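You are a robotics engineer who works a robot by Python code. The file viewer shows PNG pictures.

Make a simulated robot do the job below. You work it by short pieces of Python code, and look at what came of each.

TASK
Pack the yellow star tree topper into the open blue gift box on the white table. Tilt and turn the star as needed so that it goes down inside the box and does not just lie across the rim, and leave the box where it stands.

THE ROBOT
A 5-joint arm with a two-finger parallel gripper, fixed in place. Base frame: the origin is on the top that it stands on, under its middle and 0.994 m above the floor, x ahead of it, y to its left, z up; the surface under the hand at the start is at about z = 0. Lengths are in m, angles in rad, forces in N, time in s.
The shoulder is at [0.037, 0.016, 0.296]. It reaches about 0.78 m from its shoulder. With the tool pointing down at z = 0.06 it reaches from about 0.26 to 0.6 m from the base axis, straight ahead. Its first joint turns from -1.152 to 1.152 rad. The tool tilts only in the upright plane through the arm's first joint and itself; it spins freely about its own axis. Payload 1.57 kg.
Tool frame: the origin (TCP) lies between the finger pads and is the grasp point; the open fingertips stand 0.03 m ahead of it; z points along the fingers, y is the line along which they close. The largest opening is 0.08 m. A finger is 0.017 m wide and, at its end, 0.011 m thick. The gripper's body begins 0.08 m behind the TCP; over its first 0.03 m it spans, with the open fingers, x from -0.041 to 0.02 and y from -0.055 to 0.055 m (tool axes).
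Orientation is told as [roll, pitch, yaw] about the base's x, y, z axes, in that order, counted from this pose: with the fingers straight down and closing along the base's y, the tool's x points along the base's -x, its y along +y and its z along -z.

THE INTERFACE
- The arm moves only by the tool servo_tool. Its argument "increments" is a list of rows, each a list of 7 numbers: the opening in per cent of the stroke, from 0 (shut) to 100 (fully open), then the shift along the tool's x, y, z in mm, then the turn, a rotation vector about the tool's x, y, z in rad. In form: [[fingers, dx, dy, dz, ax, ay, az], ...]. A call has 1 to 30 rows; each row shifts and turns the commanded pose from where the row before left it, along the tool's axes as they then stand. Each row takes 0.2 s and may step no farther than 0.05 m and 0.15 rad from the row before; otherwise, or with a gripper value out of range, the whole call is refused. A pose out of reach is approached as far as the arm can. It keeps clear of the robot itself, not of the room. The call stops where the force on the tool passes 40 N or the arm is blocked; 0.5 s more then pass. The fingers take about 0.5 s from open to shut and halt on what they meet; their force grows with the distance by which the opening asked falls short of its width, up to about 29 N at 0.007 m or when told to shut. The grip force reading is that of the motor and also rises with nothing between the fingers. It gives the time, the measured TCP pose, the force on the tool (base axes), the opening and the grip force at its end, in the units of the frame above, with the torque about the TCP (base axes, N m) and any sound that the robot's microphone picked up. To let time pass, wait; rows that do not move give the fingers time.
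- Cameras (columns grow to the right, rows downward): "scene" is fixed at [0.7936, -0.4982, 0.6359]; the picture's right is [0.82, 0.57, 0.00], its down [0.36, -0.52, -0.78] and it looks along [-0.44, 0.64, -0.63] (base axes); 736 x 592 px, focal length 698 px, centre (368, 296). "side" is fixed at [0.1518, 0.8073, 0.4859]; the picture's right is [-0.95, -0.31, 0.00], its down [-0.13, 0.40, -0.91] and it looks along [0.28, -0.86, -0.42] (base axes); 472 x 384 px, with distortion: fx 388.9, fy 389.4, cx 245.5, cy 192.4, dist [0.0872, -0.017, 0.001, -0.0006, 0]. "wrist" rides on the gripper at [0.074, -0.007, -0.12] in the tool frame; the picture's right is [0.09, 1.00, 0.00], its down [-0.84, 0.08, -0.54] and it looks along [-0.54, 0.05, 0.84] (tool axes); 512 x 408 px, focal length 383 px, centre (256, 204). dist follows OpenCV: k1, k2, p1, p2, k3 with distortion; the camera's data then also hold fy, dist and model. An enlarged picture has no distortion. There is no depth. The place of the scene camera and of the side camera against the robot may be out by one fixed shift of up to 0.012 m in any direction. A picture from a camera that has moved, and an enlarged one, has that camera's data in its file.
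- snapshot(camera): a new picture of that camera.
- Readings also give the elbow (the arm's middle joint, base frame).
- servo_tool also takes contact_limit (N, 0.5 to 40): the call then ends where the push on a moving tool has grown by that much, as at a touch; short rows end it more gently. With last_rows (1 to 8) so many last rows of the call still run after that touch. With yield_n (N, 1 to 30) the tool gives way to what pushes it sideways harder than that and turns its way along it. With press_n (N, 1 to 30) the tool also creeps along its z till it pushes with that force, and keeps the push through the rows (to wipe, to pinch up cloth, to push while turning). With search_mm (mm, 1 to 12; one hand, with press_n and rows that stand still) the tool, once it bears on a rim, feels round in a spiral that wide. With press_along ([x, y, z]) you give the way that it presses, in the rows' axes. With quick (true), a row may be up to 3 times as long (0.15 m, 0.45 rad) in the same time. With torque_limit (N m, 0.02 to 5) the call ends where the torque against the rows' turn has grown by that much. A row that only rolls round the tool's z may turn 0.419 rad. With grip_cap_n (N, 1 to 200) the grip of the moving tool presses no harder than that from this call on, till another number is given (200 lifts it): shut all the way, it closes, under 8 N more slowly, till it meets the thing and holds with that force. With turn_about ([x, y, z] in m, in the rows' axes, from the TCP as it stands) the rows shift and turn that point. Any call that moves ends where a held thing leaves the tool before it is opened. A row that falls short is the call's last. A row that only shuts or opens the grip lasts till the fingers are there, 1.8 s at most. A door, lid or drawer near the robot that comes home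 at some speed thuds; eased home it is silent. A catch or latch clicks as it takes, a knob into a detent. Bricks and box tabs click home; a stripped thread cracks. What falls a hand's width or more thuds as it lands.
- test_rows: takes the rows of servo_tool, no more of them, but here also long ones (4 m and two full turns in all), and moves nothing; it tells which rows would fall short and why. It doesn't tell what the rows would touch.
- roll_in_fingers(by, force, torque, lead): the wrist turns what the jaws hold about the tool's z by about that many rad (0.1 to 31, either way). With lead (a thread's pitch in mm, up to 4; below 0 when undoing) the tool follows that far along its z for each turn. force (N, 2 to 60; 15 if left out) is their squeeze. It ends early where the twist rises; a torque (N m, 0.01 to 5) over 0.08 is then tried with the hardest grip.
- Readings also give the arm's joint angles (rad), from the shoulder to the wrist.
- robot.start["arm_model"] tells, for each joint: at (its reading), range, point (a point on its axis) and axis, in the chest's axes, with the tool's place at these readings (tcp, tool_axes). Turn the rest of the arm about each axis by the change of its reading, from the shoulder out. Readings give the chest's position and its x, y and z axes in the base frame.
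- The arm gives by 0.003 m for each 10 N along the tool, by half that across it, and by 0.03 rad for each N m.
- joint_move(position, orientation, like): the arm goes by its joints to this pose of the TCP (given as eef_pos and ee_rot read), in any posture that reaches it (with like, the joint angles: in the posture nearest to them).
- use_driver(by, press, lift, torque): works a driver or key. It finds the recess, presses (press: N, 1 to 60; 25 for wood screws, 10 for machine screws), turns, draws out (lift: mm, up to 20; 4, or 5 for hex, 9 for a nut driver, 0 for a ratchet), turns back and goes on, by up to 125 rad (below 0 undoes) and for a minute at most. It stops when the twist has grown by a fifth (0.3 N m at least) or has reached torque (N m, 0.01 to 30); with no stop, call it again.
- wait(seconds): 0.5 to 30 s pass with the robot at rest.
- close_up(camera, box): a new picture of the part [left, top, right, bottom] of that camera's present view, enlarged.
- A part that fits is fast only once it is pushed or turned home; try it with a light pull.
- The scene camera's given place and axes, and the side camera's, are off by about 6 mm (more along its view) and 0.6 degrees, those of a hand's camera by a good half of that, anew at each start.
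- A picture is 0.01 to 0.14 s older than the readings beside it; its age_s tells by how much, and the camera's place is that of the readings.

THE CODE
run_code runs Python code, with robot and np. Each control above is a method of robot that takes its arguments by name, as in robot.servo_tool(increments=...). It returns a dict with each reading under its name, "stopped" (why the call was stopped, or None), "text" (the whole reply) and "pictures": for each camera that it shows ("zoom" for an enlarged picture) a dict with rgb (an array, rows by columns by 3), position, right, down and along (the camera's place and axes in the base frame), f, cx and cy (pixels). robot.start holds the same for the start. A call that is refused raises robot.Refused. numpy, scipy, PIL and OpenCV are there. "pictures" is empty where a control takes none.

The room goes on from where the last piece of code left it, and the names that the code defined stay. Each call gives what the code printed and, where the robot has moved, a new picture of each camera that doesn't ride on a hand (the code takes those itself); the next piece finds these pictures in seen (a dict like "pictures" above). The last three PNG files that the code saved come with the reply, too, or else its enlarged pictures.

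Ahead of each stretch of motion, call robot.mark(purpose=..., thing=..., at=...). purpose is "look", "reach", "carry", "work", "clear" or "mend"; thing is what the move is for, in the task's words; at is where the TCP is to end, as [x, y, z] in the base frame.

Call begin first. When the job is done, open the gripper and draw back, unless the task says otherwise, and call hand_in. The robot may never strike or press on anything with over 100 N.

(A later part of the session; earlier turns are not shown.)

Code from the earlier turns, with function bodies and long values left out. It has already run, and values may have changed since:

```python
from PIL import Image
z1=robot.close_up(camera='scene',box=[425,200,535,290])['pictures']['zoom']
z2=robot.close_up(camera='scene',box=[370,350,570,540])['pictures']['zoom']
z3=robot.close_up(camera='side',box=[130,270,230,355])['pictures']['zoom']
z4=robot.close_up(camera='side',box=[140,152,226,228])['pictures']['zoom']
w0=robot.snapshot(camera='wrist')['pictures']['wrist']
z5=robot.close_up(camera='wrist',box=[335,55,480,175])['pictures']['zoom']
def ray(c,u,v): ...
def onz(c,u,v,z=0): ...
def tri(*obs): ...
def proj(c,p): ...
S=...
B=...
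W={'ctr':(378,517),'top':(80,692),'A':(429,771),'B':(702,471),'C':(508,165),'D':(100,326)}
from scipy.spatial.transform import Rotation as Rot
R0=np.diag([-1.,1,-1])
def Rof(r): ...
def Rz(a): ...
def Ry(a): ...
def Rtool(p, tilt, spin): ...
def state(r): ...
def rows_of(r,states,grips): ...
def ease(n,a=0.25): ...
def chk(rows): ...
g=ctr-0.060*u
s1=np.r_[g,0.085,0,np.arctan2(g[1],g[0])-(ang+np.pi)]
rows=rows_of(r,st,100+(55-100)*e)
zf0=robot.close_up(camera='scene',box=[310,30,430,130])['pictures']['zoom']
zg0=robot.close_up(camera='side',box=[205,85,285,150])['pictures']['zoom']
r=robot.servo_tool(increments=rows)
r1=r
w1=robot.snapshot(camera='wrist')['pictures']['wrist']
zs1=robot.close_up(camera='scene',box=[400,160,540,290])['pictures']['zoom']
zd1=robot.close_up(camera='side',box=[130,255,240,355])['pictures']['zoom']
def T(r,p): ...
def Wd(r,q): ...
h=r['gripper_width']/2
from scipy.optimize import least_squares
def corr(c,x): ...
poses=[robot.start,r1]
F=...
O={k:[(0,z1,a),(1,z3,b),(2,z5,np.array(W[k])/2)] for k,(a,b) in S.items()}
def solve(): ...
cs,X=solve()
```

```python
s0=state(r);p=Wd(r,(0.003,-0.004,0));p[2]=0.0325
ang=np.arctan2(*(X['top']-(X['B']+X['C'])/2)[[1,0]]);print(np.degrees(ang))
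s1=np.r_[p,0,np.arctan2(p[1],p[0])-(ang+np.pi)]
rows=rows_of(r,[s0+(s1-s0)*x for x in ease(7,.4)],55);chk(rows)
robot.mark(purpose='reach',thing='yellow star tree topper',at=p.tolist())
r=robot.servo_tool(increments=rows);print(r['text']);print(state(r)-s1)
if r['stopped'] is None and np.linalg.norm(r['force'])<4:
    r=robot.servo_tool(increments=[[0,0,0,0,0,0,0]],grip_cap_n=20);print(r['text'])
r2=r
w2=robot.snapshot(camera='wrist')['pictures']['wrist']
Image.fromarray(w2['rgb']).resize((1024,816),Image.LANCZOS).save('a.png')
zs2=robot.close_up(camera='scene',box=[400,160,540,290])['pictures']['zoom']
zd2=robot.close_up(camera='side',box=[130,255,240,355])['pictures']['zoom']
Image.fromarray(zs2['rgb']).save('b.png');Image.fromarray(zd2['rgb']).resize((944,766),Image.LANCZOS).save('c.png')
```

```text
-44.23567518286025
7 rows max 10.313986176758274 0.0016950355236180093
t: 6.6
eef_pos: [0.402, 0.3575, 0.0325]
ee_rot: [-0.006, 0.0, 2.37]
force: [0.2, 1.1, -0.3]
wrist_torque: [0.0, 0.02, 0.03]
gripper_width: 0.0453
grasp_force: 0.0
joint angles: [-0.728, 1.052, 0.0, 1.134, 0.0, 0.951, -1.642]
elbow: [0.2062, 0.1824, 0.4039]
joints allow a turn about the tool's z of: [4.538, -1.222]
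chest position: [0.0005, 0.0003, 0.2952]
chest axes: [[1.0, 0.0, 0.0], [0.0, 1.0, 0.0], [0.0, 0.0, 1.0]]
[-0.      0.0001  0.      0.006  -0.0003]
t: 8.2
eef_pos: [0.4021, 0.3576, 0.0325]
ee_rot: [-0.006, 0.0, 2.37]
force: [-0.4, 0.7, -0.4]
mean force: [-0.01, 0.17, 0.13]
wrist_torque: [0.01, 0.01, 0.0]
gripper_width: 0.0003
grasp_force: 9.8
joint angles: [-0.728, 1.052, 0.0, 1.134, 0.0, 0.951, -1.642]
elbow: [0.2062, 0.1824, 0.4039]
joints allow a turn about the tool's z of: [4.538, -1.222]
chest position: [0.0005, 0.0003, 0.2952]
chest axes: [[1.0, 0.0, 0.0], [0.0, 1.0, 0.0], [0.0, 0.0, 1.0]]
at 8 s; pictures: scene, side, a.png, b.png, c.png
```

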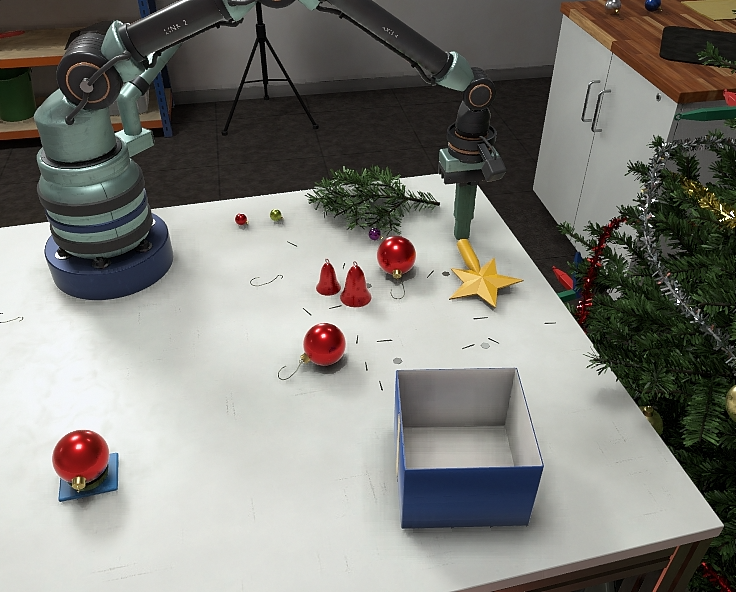

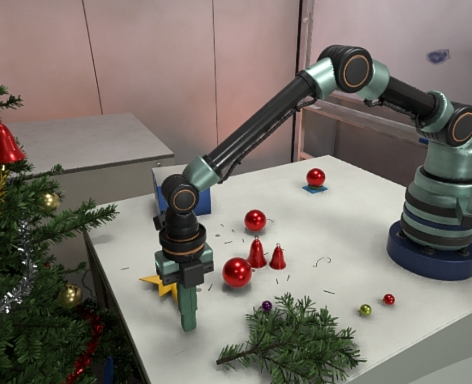

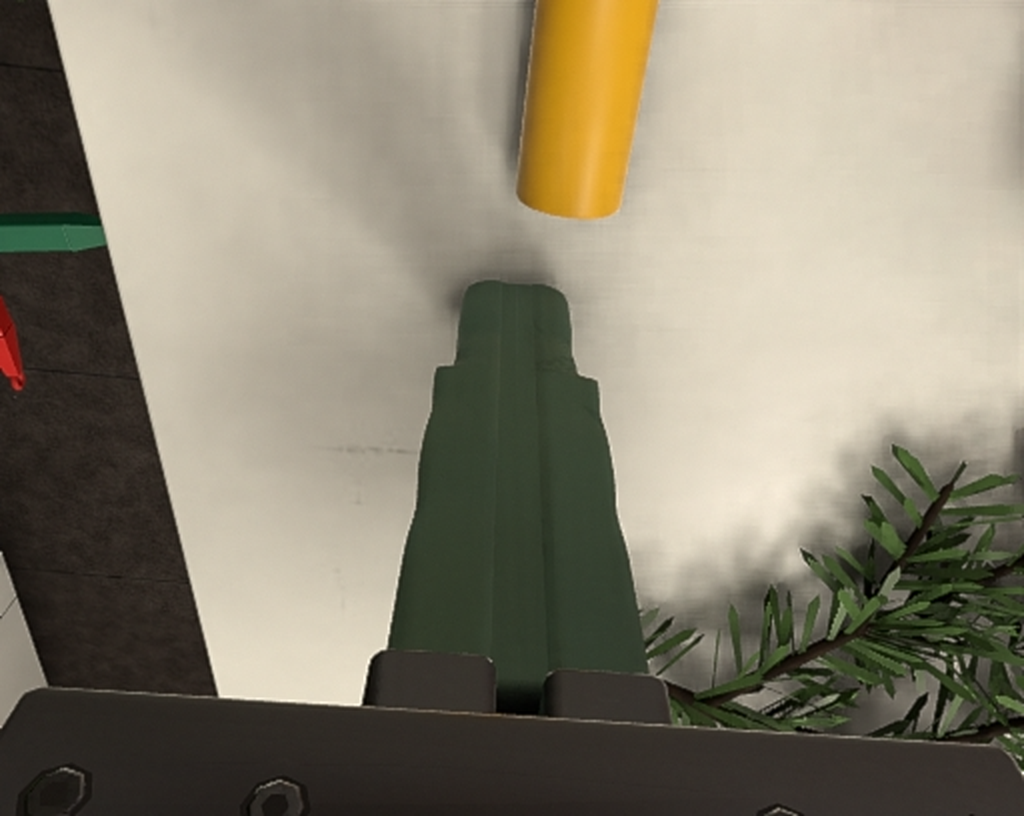

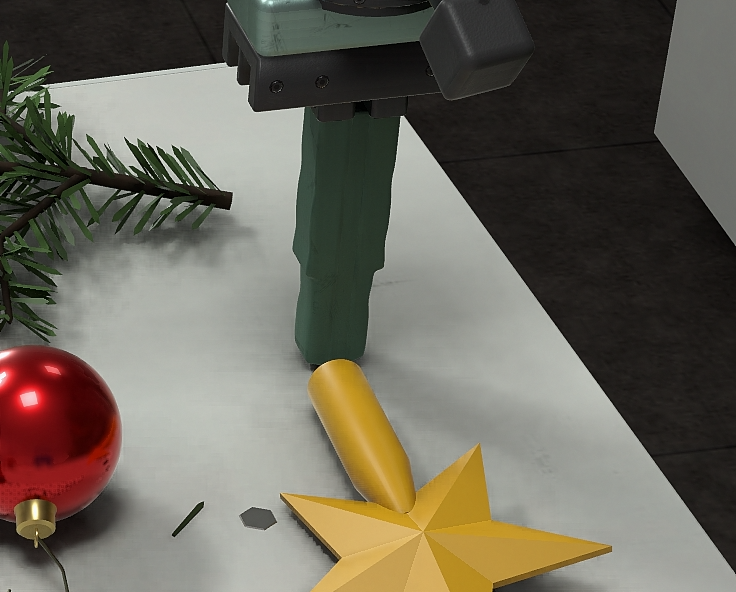

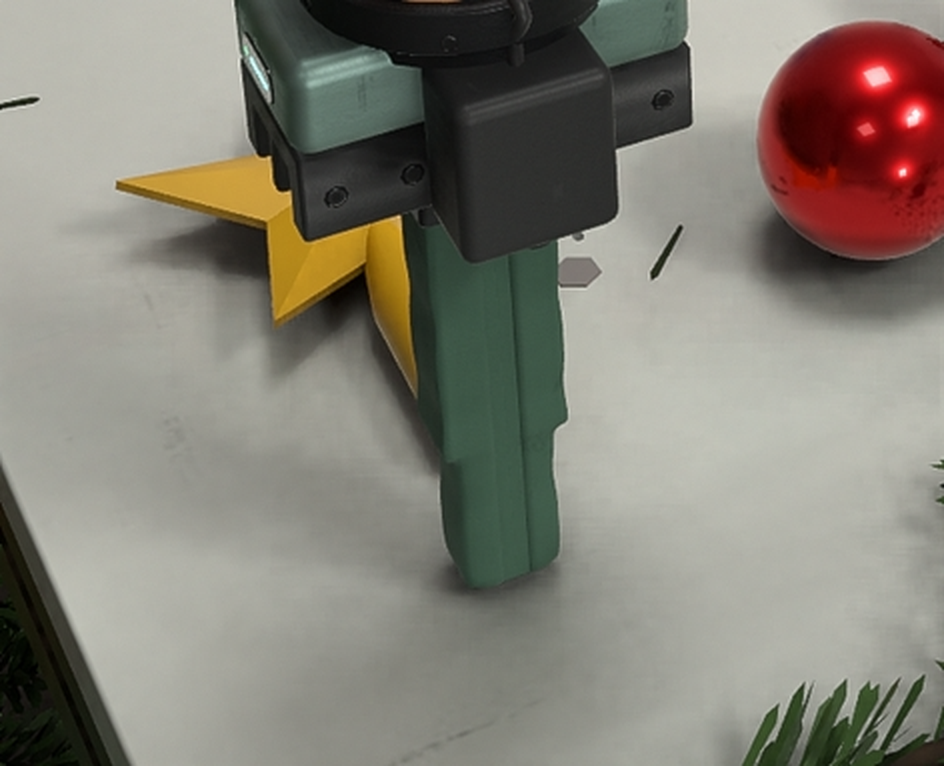

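```python
zs3=robot.close_up(camera='scene',box=[425,220,545,315])['pictures']['zoom']
Image.fromarray(zs3['rgb']).save('b.png')
import cv2
def ymask(c):
    hsv=cv2.cvtColor(c['rgb'],cv2.COLOR_RGB2HSV);return (hsv[...,0]>14)&(hsv[...,0]<30)&(hsv[...,1]>120)&(hsv[...,2]>50)
c=corr(w2,cs[2])
for uv in [(517,190),(622,203),(536,0),(658,0)]:
    p=onz(c,uv[0]/2,uv[1]/2,.0105);print(p,T(r,p))
```

```text
[0.4245 0.3388 0.0105] [ 0.0292 -0.002   0.022 ]
[0.4102 0.3249 0.0105] [0.0286 0.0179 0.0219]
[0.4471 0.3167 0.0105] [ 0.0608 -0.0019  0.022 ]
[0.4345 0.301  0.0105] [0.0627 0.0181 0.0219]
at 8 s; pictures: b.png
```

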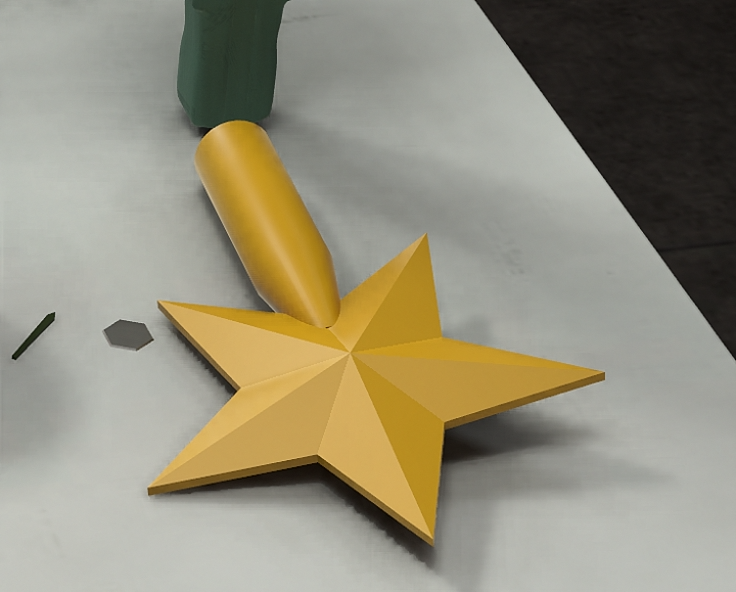

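```python
S2={'ctr':(350,352),'top':(433,540),'A':(605,373),'B':(427,234),'C':(158,300),'D':(148,489)}
X2={k:onz(corr(zs3,cs[0]),*uv,X[k][2]) for k,uv in S2.items()}
for k in X2: print(k,X2[k],X2[k]-X[k],T(r,X2[k]))
ang=np.arctan2(*(X2['top']-(X2['B']+X2['C'])/2)[[1,0]]);print(np.degrees(ang))
u=np.array([np.cos(ang),np.sin(ang),0]);p=X2['ctr']-0.062*u;p[2]=0.032;print(p,T(r,p))
```

```text
ctr [0.4853 0.2616 0.0208] [ 0.041  -0.0551  0.    ] [0.1266 0.0109 0.0116]
top [0.5279 0.2213 0.0113] [ 0.0419 -0.0544 -0.    ] [0.1852 0.0101 0.0211]
A [0.534  0.3004 0.0111] [ 0.0385 -0.0433 -0.    ] [ 0.1344 -0.0509  0.0217]
B [0.4742 0.3272 0.0113] [ 0.0398 -0.0461 -0.    ] [ 0.0728 -0.0283  0.0214]
C [0.4324 0.266  0.011 ] [ 0.0455 -0.0586  0.    ] [0.0855 0.0447 0.0212]
D [0.4659 0.2008 0.0114] [ 0.047  -0.0633  0.    ] [0.1551 0.0681 0.0207]
-45.27469151803317
[0.4417 0.3057 0.032 ] [0.0646 0.0096 0.0004]
at 8 s; pictures: none, as the robot has not moved
```

```python
Rr=0.0583
M={'ctr':np.array([0,0,.0107])}
for k,a in zip(['top','A','B','C','D'],[0,72,144,216,288]): M[k]=np.array([Rr*np.cos(np.radians(a)),Rr*np.sin(np.radians(a)),.0011])
def fitstar(obs,x0,extra=None):
    def res(x):
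        R=Rot.from_euler('xyz',x[3:]).as_matrix();o=[]
        for ci,pic,k,uv in obs:
            c=corr(pic,cs[ci]);p=x[:3]+R@M[k];o+=list((proj(c,p)-uv)/c['f']*((p-c['position'])@c['along'])*1000)
        if extra: o+=extra(x,R)
        return o
    s=least_squares(res,x0);print('res mm',np.round(s.fun,1));return s.x
obs=[(0,zs3,k,uv) for k,uv in S2.items()]+[(1,zd2,'A',(58,90.5)),(1,zd2,'B',(137,160))]
x=fitstar(obs,np.r_[.485,.262,.01,0,0,ang]);print(x[:3],np.degrees(x[3:]))
R=Rot.from_euler('xyz',x[3:]).as_matrix()
print(T(r,x[:3]+R@[-.098,0,0]),T(r,x[:3]+R@[-.062,0,0]))
```

```text
res mm [ 0.1  0.2  0.1  0.   0.   0.   0.  -0.2 -0.1  0.1 -0.1 -0.2  0.  -0.1
  0.   0.1]
[0.4867 0.263  0.0102] [  9.4962   0.1982 -44.9287]
[0.0286 0.0078 0.0219] [0.0646 0.0082 0.0221]
at 8 s; pictures: none, as the robot has not moved
```

```python
ang=x[5];p=x[:3]+R@[-.063,0,0];p[2]=0.032
s0=state(r);s1=np.r_[p,0,np.arctan2(p[1],p[0])-(ang+np.pi)]
e=ease(8,.4);st=[s0+(s1-s0)*k+np.array([0,0,0.005*np.sin(np.pi*k),0,0]) for k in e]
rows=[[55,0,0,0,0,0,0]]+rows_of(r,st,55);chk(rows)
robot.mark(purpose='mend',thing='yellow star tree topper',at=p.tolist())
r=robot.servo_tool(increments=rows);print(r['text']);print(state(r)-s1)
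r3=r
w3=robot.snapshot(camera='wrist')['pictures']['wrist']
Image.fromarray(w3['rgb']).resize((1024,816),Image.LANCZOS).save('a.png')
zs4=robot.close_up(camera='scene',box=[425,220,545,315])['pictures']['zoom']
Image.fromarray(zs4['rgb']).save('b.png')
```

```text
9 rows max 11.258094543211142 0.0024583610059587344
t: 10.7
eef_pos: [0.441, 0.3059, 0.0304]
ee_rot: [0.004, 0.001, 2.359]
force: [0.7, 0.1, -0.6]
wrist_torque: [0.03, 0.02, -0.02]
gripper_width: 0.0437
grasp_force: 0.0
joint angles: [-0.607, 1.063, 0.0, 1.117, 0.0, 0.965, -1.752]
elbow: [0.2277, 0.159, 0.3995]
joints allow a turn about the tool's z of: [4.712, -1.222]
chest position: [0.0005, 0.0003, 0.2952]
chest axes: [[1.0, 0.0, 0.0], [0.0, 1.0, 0.0], [0.0, 0.0, 1.0]]
[-0.0011 -0.0015 -0.0016 -0.0038 -0.0028]
at 11 s; pictures: scene, side, a.png, b.png
```

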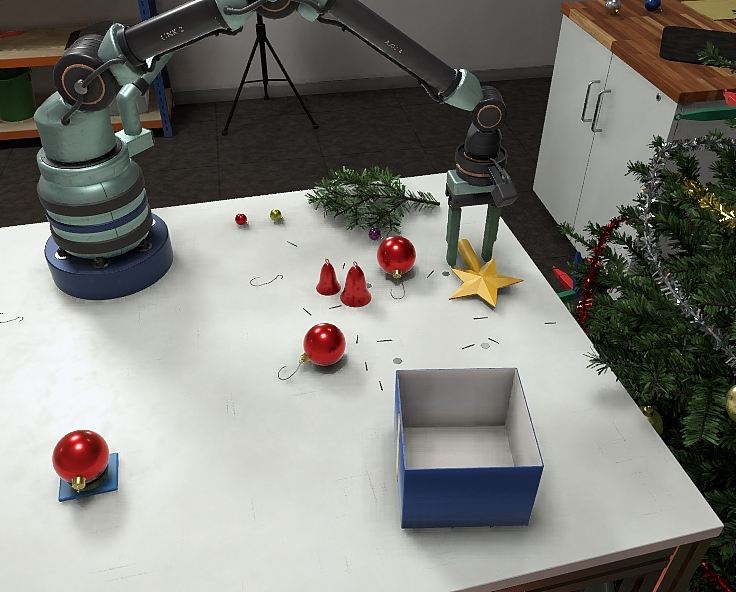

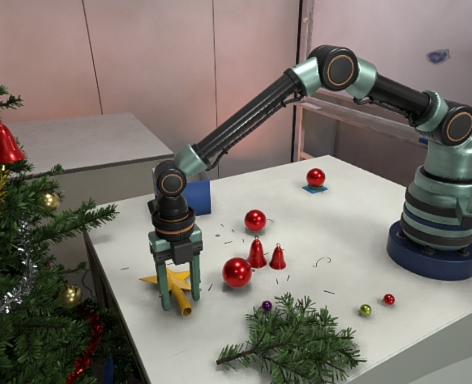

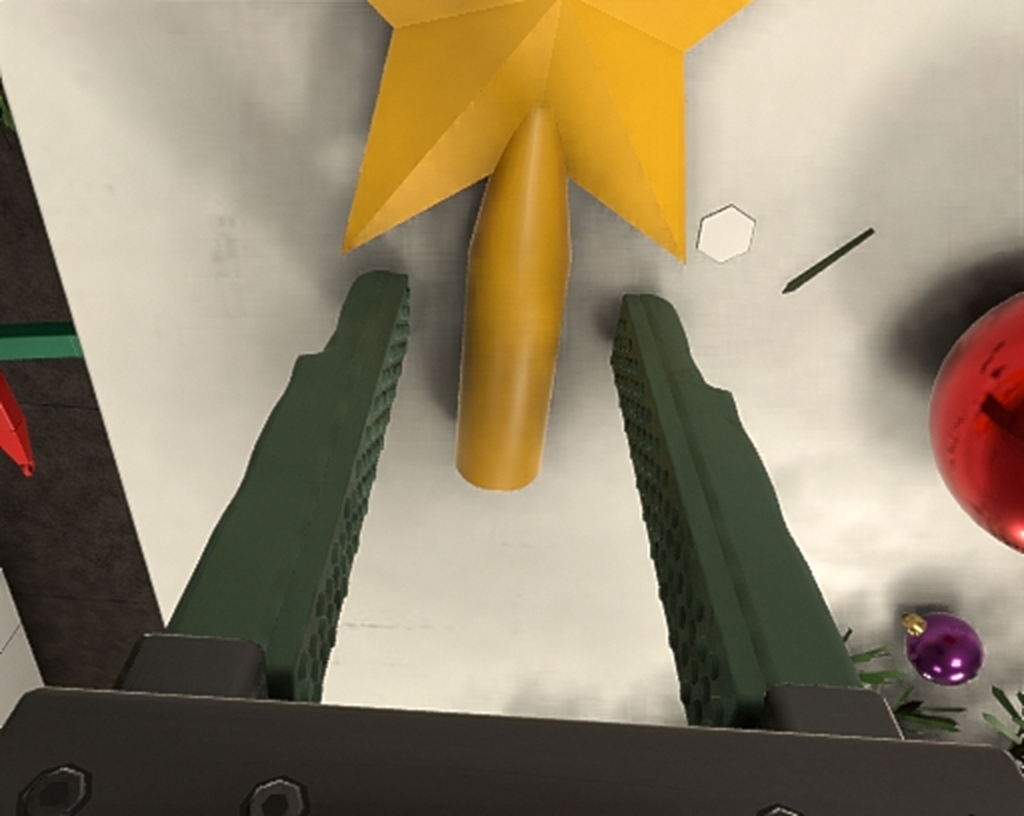

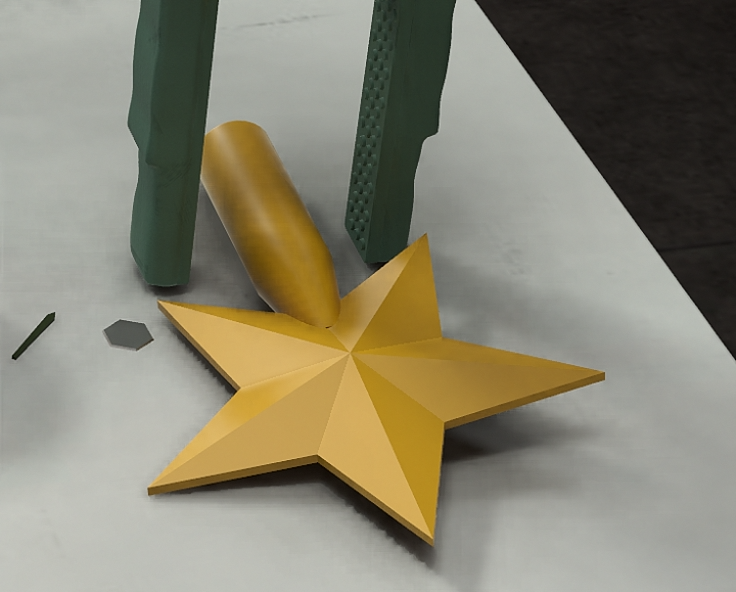

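```python
robot.mark(purpose='reach',thing='yellow star tree topper',at=list(r['eef_pos']))
r=robot.servo_tool(increments=[[0,0,0,0,0,0,0]],grip_cap_n=18);print(r['text'])
r4=r
w4=robot.snapshot(camera='wrist')['pictures']['wrist']
Image.fromarray(w4['rgb']).resize((1024,816),Image.LANCZOS).save('a.png')
zs5=robot.close_up(camera='scene',box=[425,220,545,315])['pictures']['zoom']
Image.fromarray(zs5['rgb']).save('b.png')
zd5=robot.close_up(camera='side',box=[130,250,220,325])['pictures']['zoom']
Image.fromarray(zd5['rgb']).resize((944,766),Image.LANCZOS).save('c.png')
```

```text
t: 12.2
eef_pos: [0.4411, 0.3071, 0.0323]
ee_rot: [0.006, 0.001, 2.359]
force: [0.0, 0.7, -0.2]
mean force: [-0.11, 0.19, -0.11]
wrist_torque: [-0.02, 0.0, 0.02]
gripper_width: 0.0198
grasp_force: 16.3
joint angles: [-0.607, 1.063, 0.0, 1.117, 0.0, 0.967, -1.752]
elbow: [0.2284, 0.156, 0.3988]
joints allow a turn about the tool's z of: [4.712, -1.222]
chest position: [0.0005, 0.0003, 0.2952]
chest axes: [[1.0, 0.0, 0.0], [0.0, 1.0, 0.0], [0.0, 0.0, 1.0]]
at 12 s; pictures: scene, side, a.png, b.png, c.png
```

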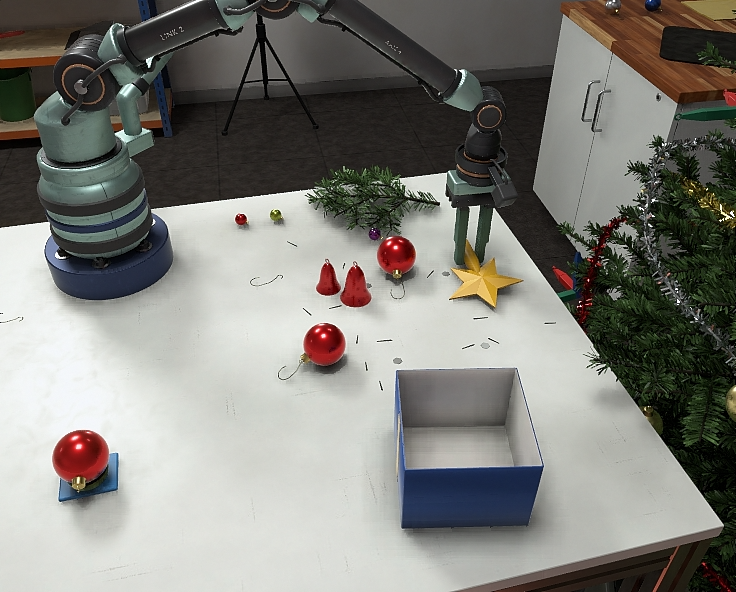

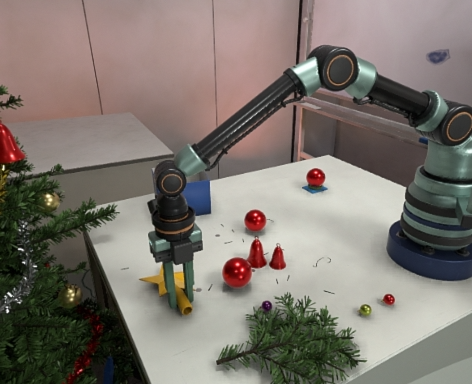

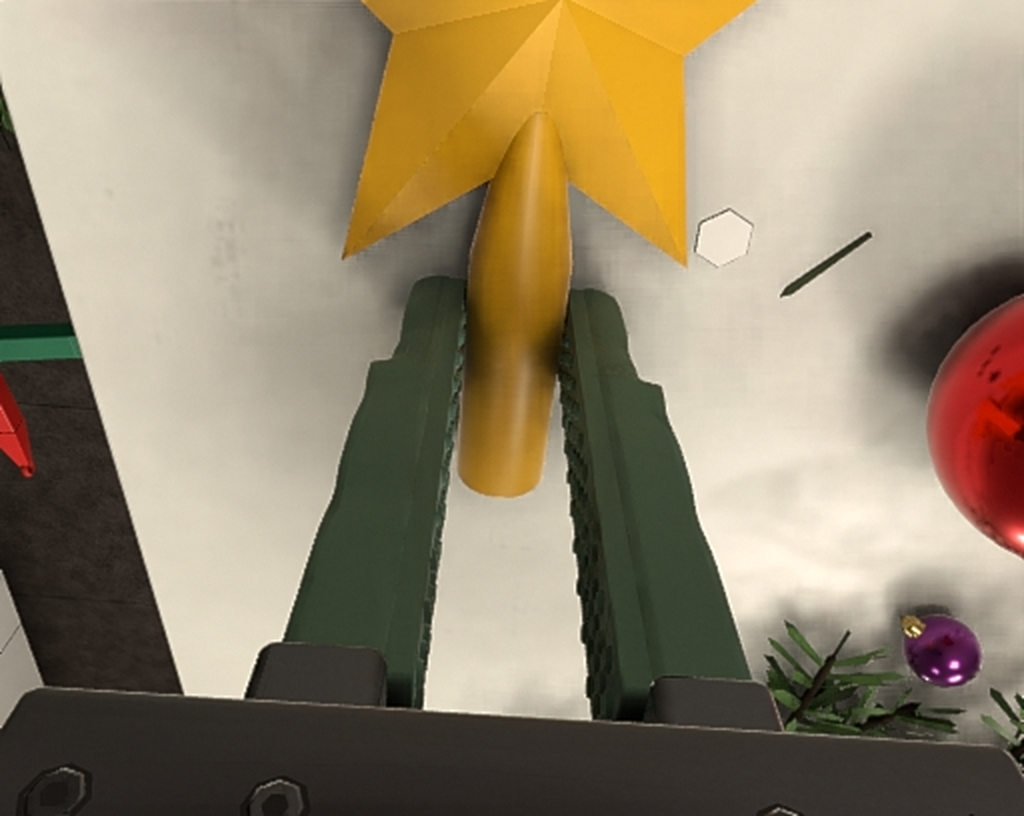

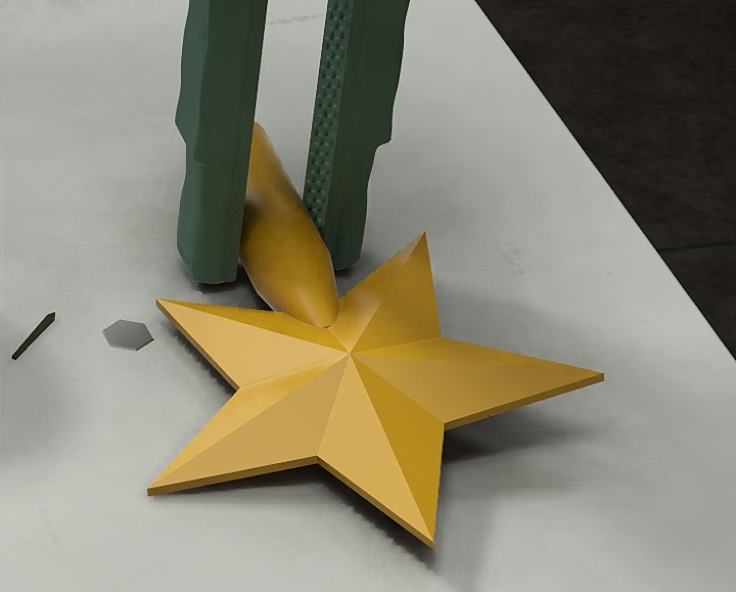

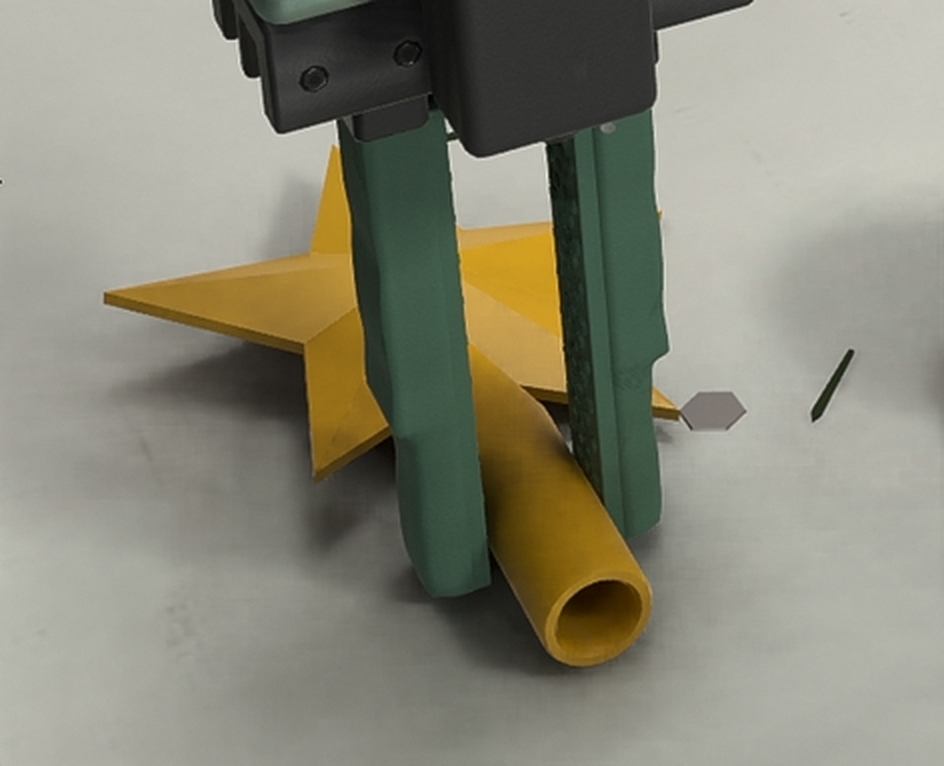

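```python
sd=robot.start['pictures']['side'];sc=robot.start['pictures']['scene']
for uv in [(425,595),(412,680)]:
    p,e_=tri((w0,uv[0]/2,uv[1]/2),(sd,117,210));print('tree',p,e_,proj(sc,p))
    p,e_=tri((w0,uv[0]/2,uv[1]/2),(sc,590,362));print('tree',p,e_,proj(sd,p))
obs=[(0,zs5,k,uv) for k,uv in {'ctr':(349,353),'top':(433,542),'A':(604,374),'B':(426,232),'C':(157,298),'D':(148,490)}.items()]+[(1,zd5,'A',(52,146)),(1,zd5,'B',(157.5,236)),(1,zd5,'top',(167,72))]
x=fitstar(obs,x);print(x[:3],np.degrees(x[3:]))
rg=dict(r);rg['eef_pos']=(np.array(r3['eef_pos'])+r4['eef_pos']+s1[:3])/3
st_p=T(rg,x[:3]);st_R=Rof(rg).T@Rot.from_euler('xyz',x[3:]).as_matrix();print(st_p,st_R)
pts=np.array([[Rr*np.cos(k*2*np.pi/5),Rr*np.sin(k*2*np.pi/5),w] for k in range(5) for w in(-.0012,.0012)]+[[-0.0985,0.0102*np.cos(a),0.0102*np.sin(a)] for a in np.linspace(0,2*np.pi,24,endpoint=False)]+[[0,0,.0107],[0,0,-.0107]])
def setbox(X):
    global bc,ba
    bc=np.mean([X[k] for k in B],axis=0);bc[2]=0
    d=X['b3']-X['b1'];d2=X['b2']-X['b4'];ba=(np.arctan2(d[1],d[0])+np.arctan2(d2[1],d2[0]))/2;print('box',bc,np.degrees(ba),np.linalg.norm(d)/2**.5,np.linalg.norm(d2)/2**.5)
setbox(X);hin=0.063
def fpts(w): return np.array([[sx*.0085,sy*(w/2+t),z] for sx in(-1,1) for sy in(-1,1) for t,z in((.011,.03),(.015,.002),(.017,-.03))])
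def clr(s,q):
    p=q@Rtool(s[:3],s[3],s[4]).T+s[:3];b=(p-bc)@Rz(ba)
    return np.r_[hin-b[:,:2].max(0),hin+b[:,:2].min(0)],p[:,2].min(),p[:,2].max()
from scipy.optimize import minimize
def best(t,zmin,w=0.028):
    q=pts@st_R.T+st_p;qq=np.r_[q,fpts(w)]
    f=lambda v:np.log(np.exp(-clr(np.r_[v[0],v[1],0,t,v[2]],qq)[0]/.0005).sum())+30*(v[2]-.06)**2
    v=minimize(f,[.65,-.052,.07],method='Nelder-Mead',options=dict(xatol=1e-5,fatol=1e-5)).x
    s=np.r_[v[0],v[1],0,t,v[2]];s[2]=zmin-clr(s,q)[1];return s
q=pts@st_R.T+st_p
for t in (15,20,25,30,35,40):
    s=best(np.radians(t),.004);print(t,s,clr(s,q),clr(s,fpts(.028))[0].min().round(4))
```

```text
tree [0.6875 0.1255 0.0646] [0.0, 0.0] [598.0531 367.9231]
tree [0.6785 0.1248 0.071 ] [0.0019, 0.0019] [120.1191 207.9462]
tree [0.7065 0.1223 0.0851] [0.0279, 0.0279] [617.2328 363.3038]
tree [0.6935 0.1092 0.1088] [0.0219, 0.0219] [116.293  189.7988]
res mm [ 0.2  0.  -0.   0.1  0.1 -0.  -0.  -0.1 -0.2  0.2 -0.3 -0.2  0.  -0.1
 -0.1  0.  -0.1  0. ]
[0.4865 0.2628 0.0102] [  9.4285   0.9075 -44.7033]
[ 0.063  -0.0008  0.0215] [[ 0.9999  0.0004  0.017 ]
 [-0.0025 -0.9855  0.1697]
 [ 0.0168 -0.1697 -0.9854]]
box [ 0.6146 -0.0469  0.    ] 35.99666207230746 0.13027117337293392 0.13023782191768868
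15 [ 0.6532 -0.0518  0.058   0.2618  0.1168] (array([0.0002, 0.0002, 0.0002, 0.0002]), np.float64(0.003999999999999997), np.float64(0.05774185854036051)) 0.0049
20 [ 0.6508 -0.0513  0.0674  0.3491  0.124 ] (array([0.0012, 0.0012, 0.0012, 0.0012]), np.float64(0.0040000000000000036), np.float64(0.07027619272008913)) 0.0048
25 [ 0.6484 -0.0508  0.0763  0.4363  0.1284] (array([0.0025, 0.0025, 0.0025, 0.0024]), np.float64(0.0040000000000000036), np.float64(0.08232763380716301)) 0.0049
30 [ 0.6458 -0.0504  0.0847  0.5236  0.1297] (array([0.004, 0.004, 0.004, 0.004]), np.float64(0.0040000000000000036), np.float64(0.09379710081441615)) 0.0053
35 [ 0.6431 -0.05    0.0924  0.6109  0.1276] (array([0.0058, 0.0058, 0.0058, 0.0058]), np.float64(0.0040000000000000036), np.float64(0.10461447934986307)) 0.006
40 [ 0.64   -0.0499  0.0995  0.6981  0.1254] (array([0.0084, 0.0078, 0.0074, 0.0078]), np.float64(0.0040000000000000036), np.float64(0.11467216981095397)) 0.0074
at 12 s; pictures: none, as the robot has not moved
```

```python
s0=state(r);s1=best(np.radians(35),.110);print(s1)
P0=s0[:3];P3=s1[:3];P1=P0+[0,0,.19];P2=P3+[-.08,.12,.025]
e=ease(24,.22);st=[]
for k in e:
    p=(1-k)**3*P0+3*k*(1-k)**2*P1+3*k*k*(1-k)*P2+k**3*P3
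    a=np.clip((k-.06)/.94,0,1);a=np.interp(a,np.linspace(0,1,101),np.r_[0,ease(100,.15)])
    b=np.clip((k-.2)/.8,0,1);b=b*b*(3-2*b)
    st.append(np.r_[p,s0[3]+(s1[3]-s0[3])*b,s0[4]+(s1[4]-s0[4])*a])
print(np.array([[*s[:3],clr(s,q)[1]] for s in st]))
rows=rows_of(r,st,0);chk(rows)
tt=robot.test_rows(increments=rows)['text'];print(tt)
assert 'every row is in reach' in tt
robot.mark(purpose='carry',thing='yellow star tree topper',at=s1[:3].tolist())
r=robot.servo_tool(increments=rows);print(r['text']);print(state(r)-s1)
r5=r;s5=s1
w5=robot.snapshot(camera='wrist')['pictures']['wrist']
Image.fromarray(w5['rgb']).resize((1024,816),Image.LANCZOS).save('a.png')
zs6=robot.close_up(camera='scene',box=[380,300,600,490])['pictures']['zoom']
Image.fromarray(zs6['rgb']).save('b.png')
zd6=robot.close_up(camera='side',box=[130,110,230,195])['pictures']['zoom']
Image.fromarray(zd6['rgb']).resize((944,766),Image.LANCZOS).save('c.png')
```

```text
[ 0.6431 -0.05    0.1984  0.6109  0.1276]
[[ 0.4411  0.3071  0.0365  0.0043]
 [ 0.4414  0.3065  0.0482  0.0161]
 [ 0.4425  0.3044  0.0656  0.0335]
 [ 0.4449  0.2997  0.0861  0.054 ]
 [ 0.4491  0.2917  0.1069  0.0748]
 [ 0.4548  0.2808  0.1259  0.0939]
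 [ 0.4618  0.2675  0.1427  0.1102]
 [ 0.4699  0.252   0.1572  0.1233]
 [ 0.4792  0.2346  0.1697  0.1333]
 [ 0.4894  0.2156  0.1802  0.1403]
 [ 0.5004  0.1951  0.189   0.1447]
 [ 0.5121  0.1736  0.196   0.1467]
 [ 0.5244  0.1511  0.2014  0.1469]
 [ 0.5372  0.128   0.2054  0.1457]
 [ 0.5504  0.1045  0.208   0.1437]
 [ 0.5637  0.0809  0.2094  0.1412]
 [ 0.5772  0.0575  0.2097  0.1372]
 [ 0.5907  0.0345  0.2091  0.1305]
 [ 0.604   0.0121  0.2075  0.1242]
 [ 0.6167 -0.0087  0.2052  0.1189]
 [ 0.6278 -0.0263  0.2027  0.1149]
 [ 0.6362 -0.0394  0.2005  0.1122]
 [ 0.6414 -0.0473  0.199   0.1106]
 [ 0.6431 -0.05    0.1984  0.11  ]]
24 rows max 27.136729742261092 0.166530502309654
every row is in reach
Traceback (most recent call last):
  File "code16", line 15, in <module>
    r=robot.servo_tool(increments=rows);print(r['text']);print(state(r)-s1)
Refused: row 9 steps farther than a row can; nothing moved
at 12 s; pictures: scene, side
```

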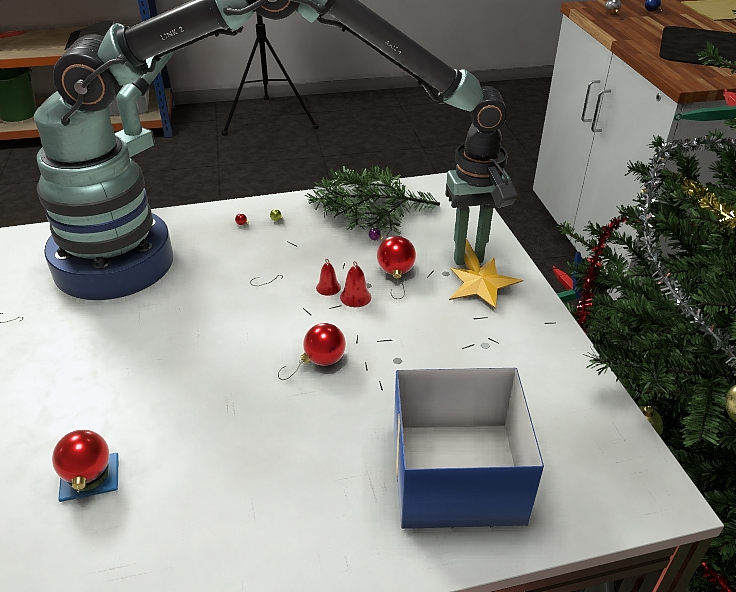

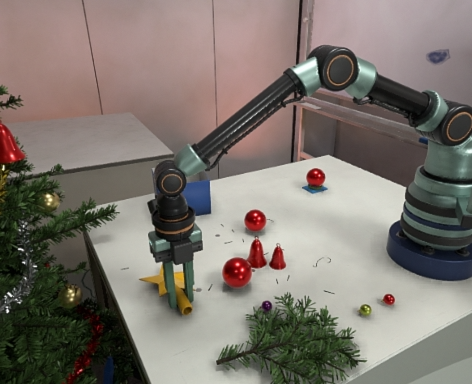

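```python
e=ease(28,.2);st=[]
for k in e:
    p=(1-k)**3*P0+3*k*(1-k)**2*P1+3*k*k*(1-k)*P2+k**3*P3
    a=np.clip((k-.06)/.94,0,1);a=np.interp(a,np.linspace(0,1,101),np.r_[0,ease(100,.15)])
    b=np.clip((k-.2)/.8,0,1);b=b*b*(3-2*b)
    st.append(np.r_[p,s0[3]+(s1[3]-s0[3])*b,s0[4]+(s1[4]-s0[4])*a])
rows=rows_of(r,st,0);chk(rows)
robot.mark(purpose='carry',thing='yellow star tree topper',at=s1[:3].tolist())
r=robot.servo_tool(increments=rows);print(r['text']);print(state(r)-s1)
r5=r;s5=s1
w5=robot.snapshot(camera='wrist')['pictures']['wrist']
Image.fromarray(w5['rgb']).resize((1024,816),Image.LANCZOS).save('a.png')
zs6=robot.close_up(camera='scene',box=[380,300,600,490])['pictures']['zoom']
Image.fromarray(zs6['rgb']).save('b.png')
zd6=robot.close_up(camera='side',box=[130,110,230,195])['pictures']['zoom']
Image.fromarray(zd6['rgb']).resize((944,766),Image.LANCZOS).save('c.png')
```

```text
28 rows max 22.86368852370148 0.1403552799162551
t: 18.0
eef_pos: [0.6438, -0.0515, 0.1965]
ee_rot: [0.089, -0.608, -0.232]
force: [0.3, 0.2, -0.5]
wrist_torque: [0.0, 0.02, 0.03]
gripper_width: 0.0198
grasp_force: 17.0
joint angles: [0.079, 0.756, 0.0, 1.215, 0.0, 0.557, 0.126]
elbow: [0.2336, -0.0191, 0.4689]
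joints allow a turn about the tool's z of: [2.793, -3.142]
chest position: [0.0005, 0.0003, 0.2952]
chest axes: [[1.0, 0.0, 0.0], [0.0, 1.0, 0.0], [0.0, 0.0, 1.0]]
[ 0.0007 -0.0015 -0.0019  0.0028 -0.0029]
at 18 s; pictures: scene, side, a.png, b.png, c.png
```

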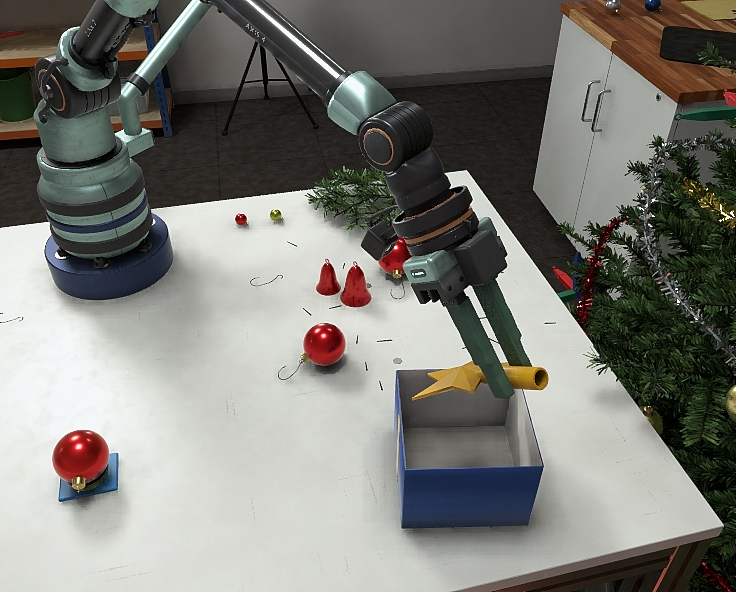

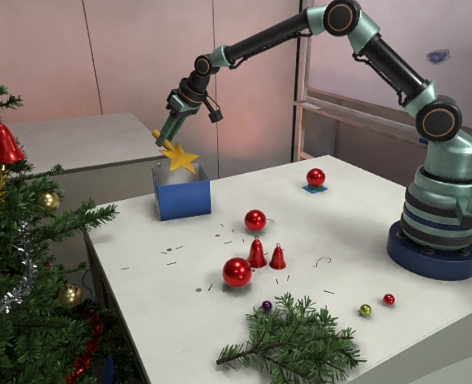

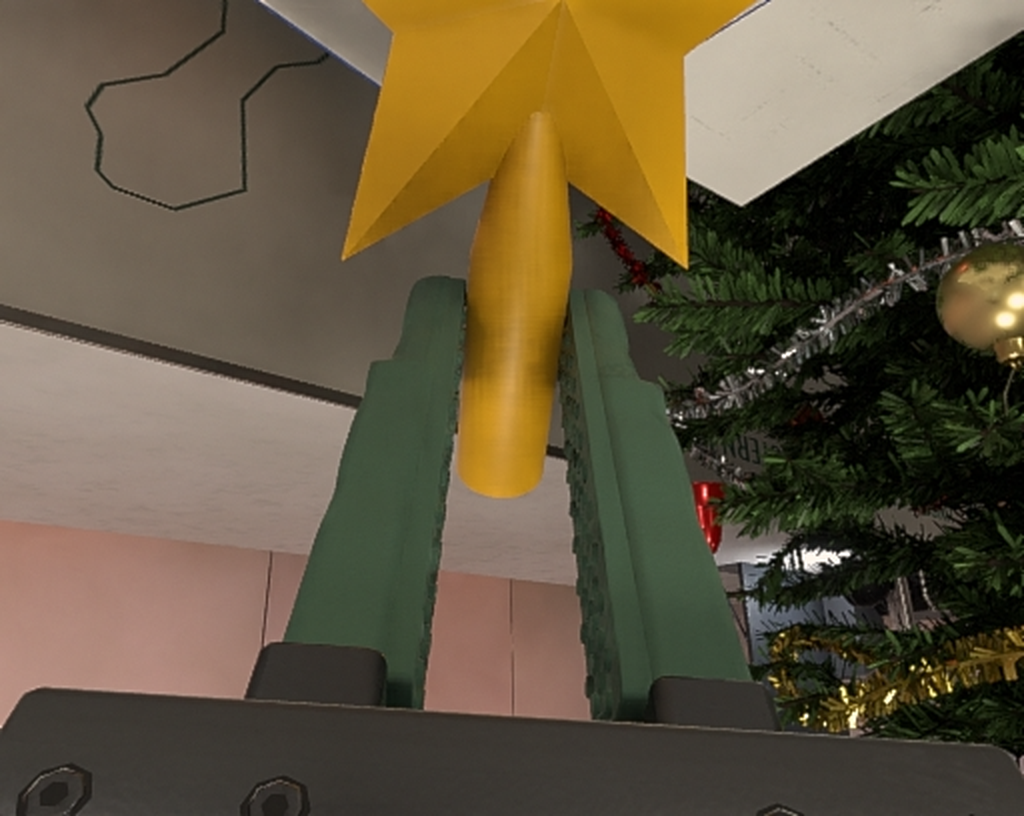

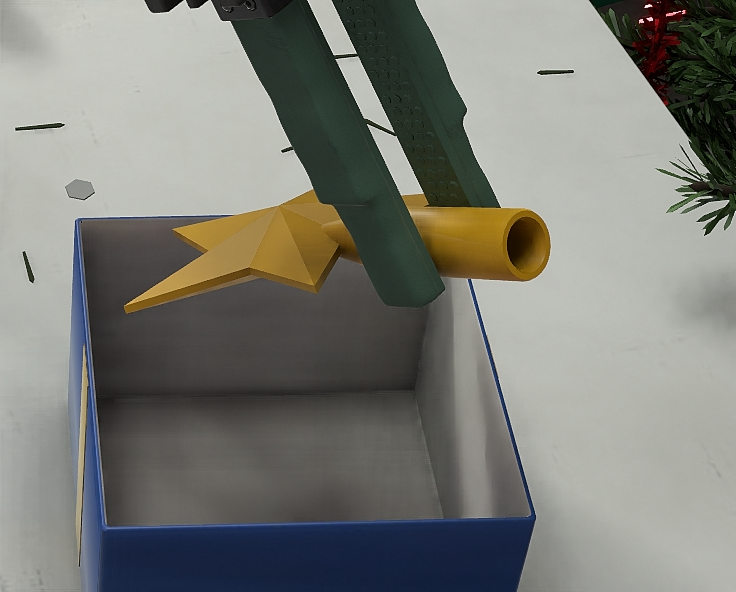

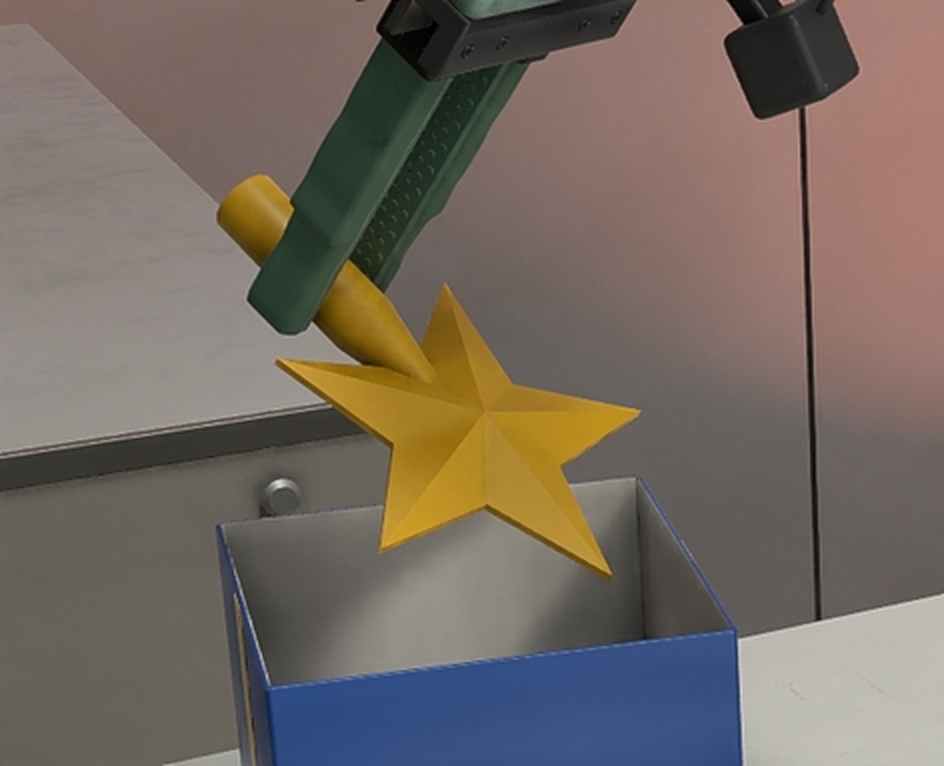

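```python
M['end']=np.array([-.0985,0,0])
obs=[(0,zs6,k,uv) for k,uv in {'ctr':(279,206),'top':(172,229),'A':(124,306),'B':(316,286),'end':(527,245)}.items()]
obs+=[(1,zd6,k,np.array(uv)/2) for k,uv in {'ctr':(486,412),'top':(612,574),'A':(641,410),'B':(447,282),'C':(277,358),'D':(381,550)}.items()]
Rn=Rtool(s5[:3],s5[3],s5[4]);xp=np.r_[s5[:3]+Rn@st_p,Rot.from_matrix(Rn@st_R).as_euler('xyz')]
x=fitstar(obs,xp);print(x,xp,x-xp)
def sclr(x):
    p=pts@Rot.from_euler('xyz',x[3:]).as_matrix().T+x[:3];b=(p-bc)@Rz(ba)
    return np.r_[hin-b[:,:2].max(0),hin+b[:,:2].min(0)],p[:,2].min(),p[:,2].max()
print(sclr(x))
for k in B: print(k,proj(corr(zs6,cs[0]),X[k]),proj(corr(zd6,cs[1]),X[k])*2)
```

```text
res mm [-0.2 -0.2  0.1  0.2 -0.2  0.  -0.4  0.   0.   0.  -0.2 -0.2  0.3  0.4
  0.3  0.  -0.8 -0.1 -0.   0.2 -0.1 -0.3]
[ 0.6064 -0.0409  0.1425  0.0827  0.6199  2.9097] [ 0.6049 -0.0397  0.1449  0.0824  0.6222  2.9099] [ 0.0015 -0.0012 -0.0024  0.0003 -0.0023 -0.0001]
(array([0.0052, 0.0077, 0.0063, 0.0038]), np.float64(0.10768109085244926), np.float64(0.20801591101313804))
b1 [ 76.1084 218.8675] [736.9791 630.9885]
b2 [450.9536 211.6937] [267.8466 688.7903]
b3 [535.3069 517.8376] [218.1277 523.4742]
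b4 [103.3699 529.8838] [640.3341 476.8612]
at 18 s; pictures: none, as the robot has not moved
```

```python
for zz in (0,.002,.004,.006): print(zz,(onz(corr(z2,cs[0]),477,235,zz)-bc)@Rz(ba),(onz(corr(z2,cs[0]),162,241,zz)-bc)@Rz(ba))
def fake(s): return {'eef_pos':s[:3].copy(),'ee_rot':Rot.from_matrix(Rtool(s[:3],s[3],s[4])@R0).as_euler('xyz')}
s0=s5.copy();s0[:3]+=(x-xp)[:3]
s1=best(np.radians(33),.012)
st=[]
for k in ease(12,.3):
    s=s0+(s1-s0)*min(1,k*3);s[2]=s0[2]+(s1[2]-s0[2])*k;st.append(s)
rows=rows_of(fake(s0),st,0);chk(rows);print([clr(s,q)[0].min().round(4) for s in st])
tt=robot.test_rows(increments=rows)['text'];print(tt);assert 'every row is in reach' in tt
robot.mark(purpose='carry',thing='yellow star tree topper',at=s1[:3].tolist())
r=robot.servo_tool(increments=rows,contact_limit=4);print(r['text']);print(state(r)-s1)
s6=s1
w6=robot.snapshot(camera='wrist')['pictures']['wrist']
Image.fromarray(w6['rgb']).resize((1024,816),Image.LANCZOS).save('a.png')
zs7=robot.close_up(camera='scene',box=[370,350,570,540])['pictures']['zoom']
Image.fromarray(zs7['rgb']).save('b.png')
zd7=robot.close_up(camera='side',box=[140,152,226,228])['pictures']['zoom']
Image.fromarray(zd7['rgb']).resize((944,766),Image.LANCZOS).save('c.png')
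Rn=Rtool(s6[:3],s6[3],s6[4])
for k in M: print(k,proj(corr(zs7,cs[0]),s6[:3]+Rn@(st_p+st_R@M[k])),2*proj(corr(zd7,cs[1]),s6[:3]+Rn@(st_p+st_R@M[k])))
```

```text
0 [0.065  0.0667 0.    ] [-0.0535  0.0671  0.    ]
0.002 [0.0644 0.065  0.002 ] [-0.0537  0.0655  0.002 ]
0.004 [0.0639 0.0633 0.004 ] [-0.0539  0.0638  0.004 ]
0.006 [0.0633 0.0616 0.006 ] [-0.0541  0.0621  0.006 ]
12 rows max 10.46611031792069 0.011106455458307699
[np.float64(0.004), np.float64(0.0042), np.float64(0.0045), np.float64(0.0049), np.float64(0.0051), np.float64(0.0051), np.float64(0.0051), np.float64(0.0051), np.float64(0.0051), np.float64(0.0051), np.float64(0.0051), np.float64(0.0051)]
every row is in reach
t: 22.5
eef_pos: [0.6439, -0.0494, 0.0984]
ee_rot: [0.085, -0.575, -0.23]
force: [0.0, 0.6, -0.9]
wrist_torque: [0.0, -0.02, -0.02]
gripper_width: 0.0198
grasp_force: 16.8
joint angles: [0.075, 0.948, 0.0, 1.215, 0.0, 0.4, 0.131]
elbow: [0.2607, -0.0196, 0.4271]
joints allow a turn about the tool's z of: [2.793, -3.142]
chest position: [0.0005, 0.0003, 0.2952]
chest axes: [[1.0, 0.0, 0.0], [0.0, 1.0, 0.0], [0.0, 0.0, 1.0]]
[-0.0003  0.0008  0.001   0.0046 -0.0003]
ctr [312.7165 247.5836] [488.3857 388.6915]
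top [214.0534 253.1585] [629.6561 561.9601]
A [169.3653 341.4527] [657.206  371.5011]
B [344.5803 340.8445] [441.7989 240.8316]
C [487.2075 243.8848] [264.0828 341.8227]
D [394.4242 197.4949] [379.5408 549.56  ]
end [537.2539 316.4022] [223.3752 163.5686]
at 23 s; pictures: scene, side, a.png, b.png, c.png
```

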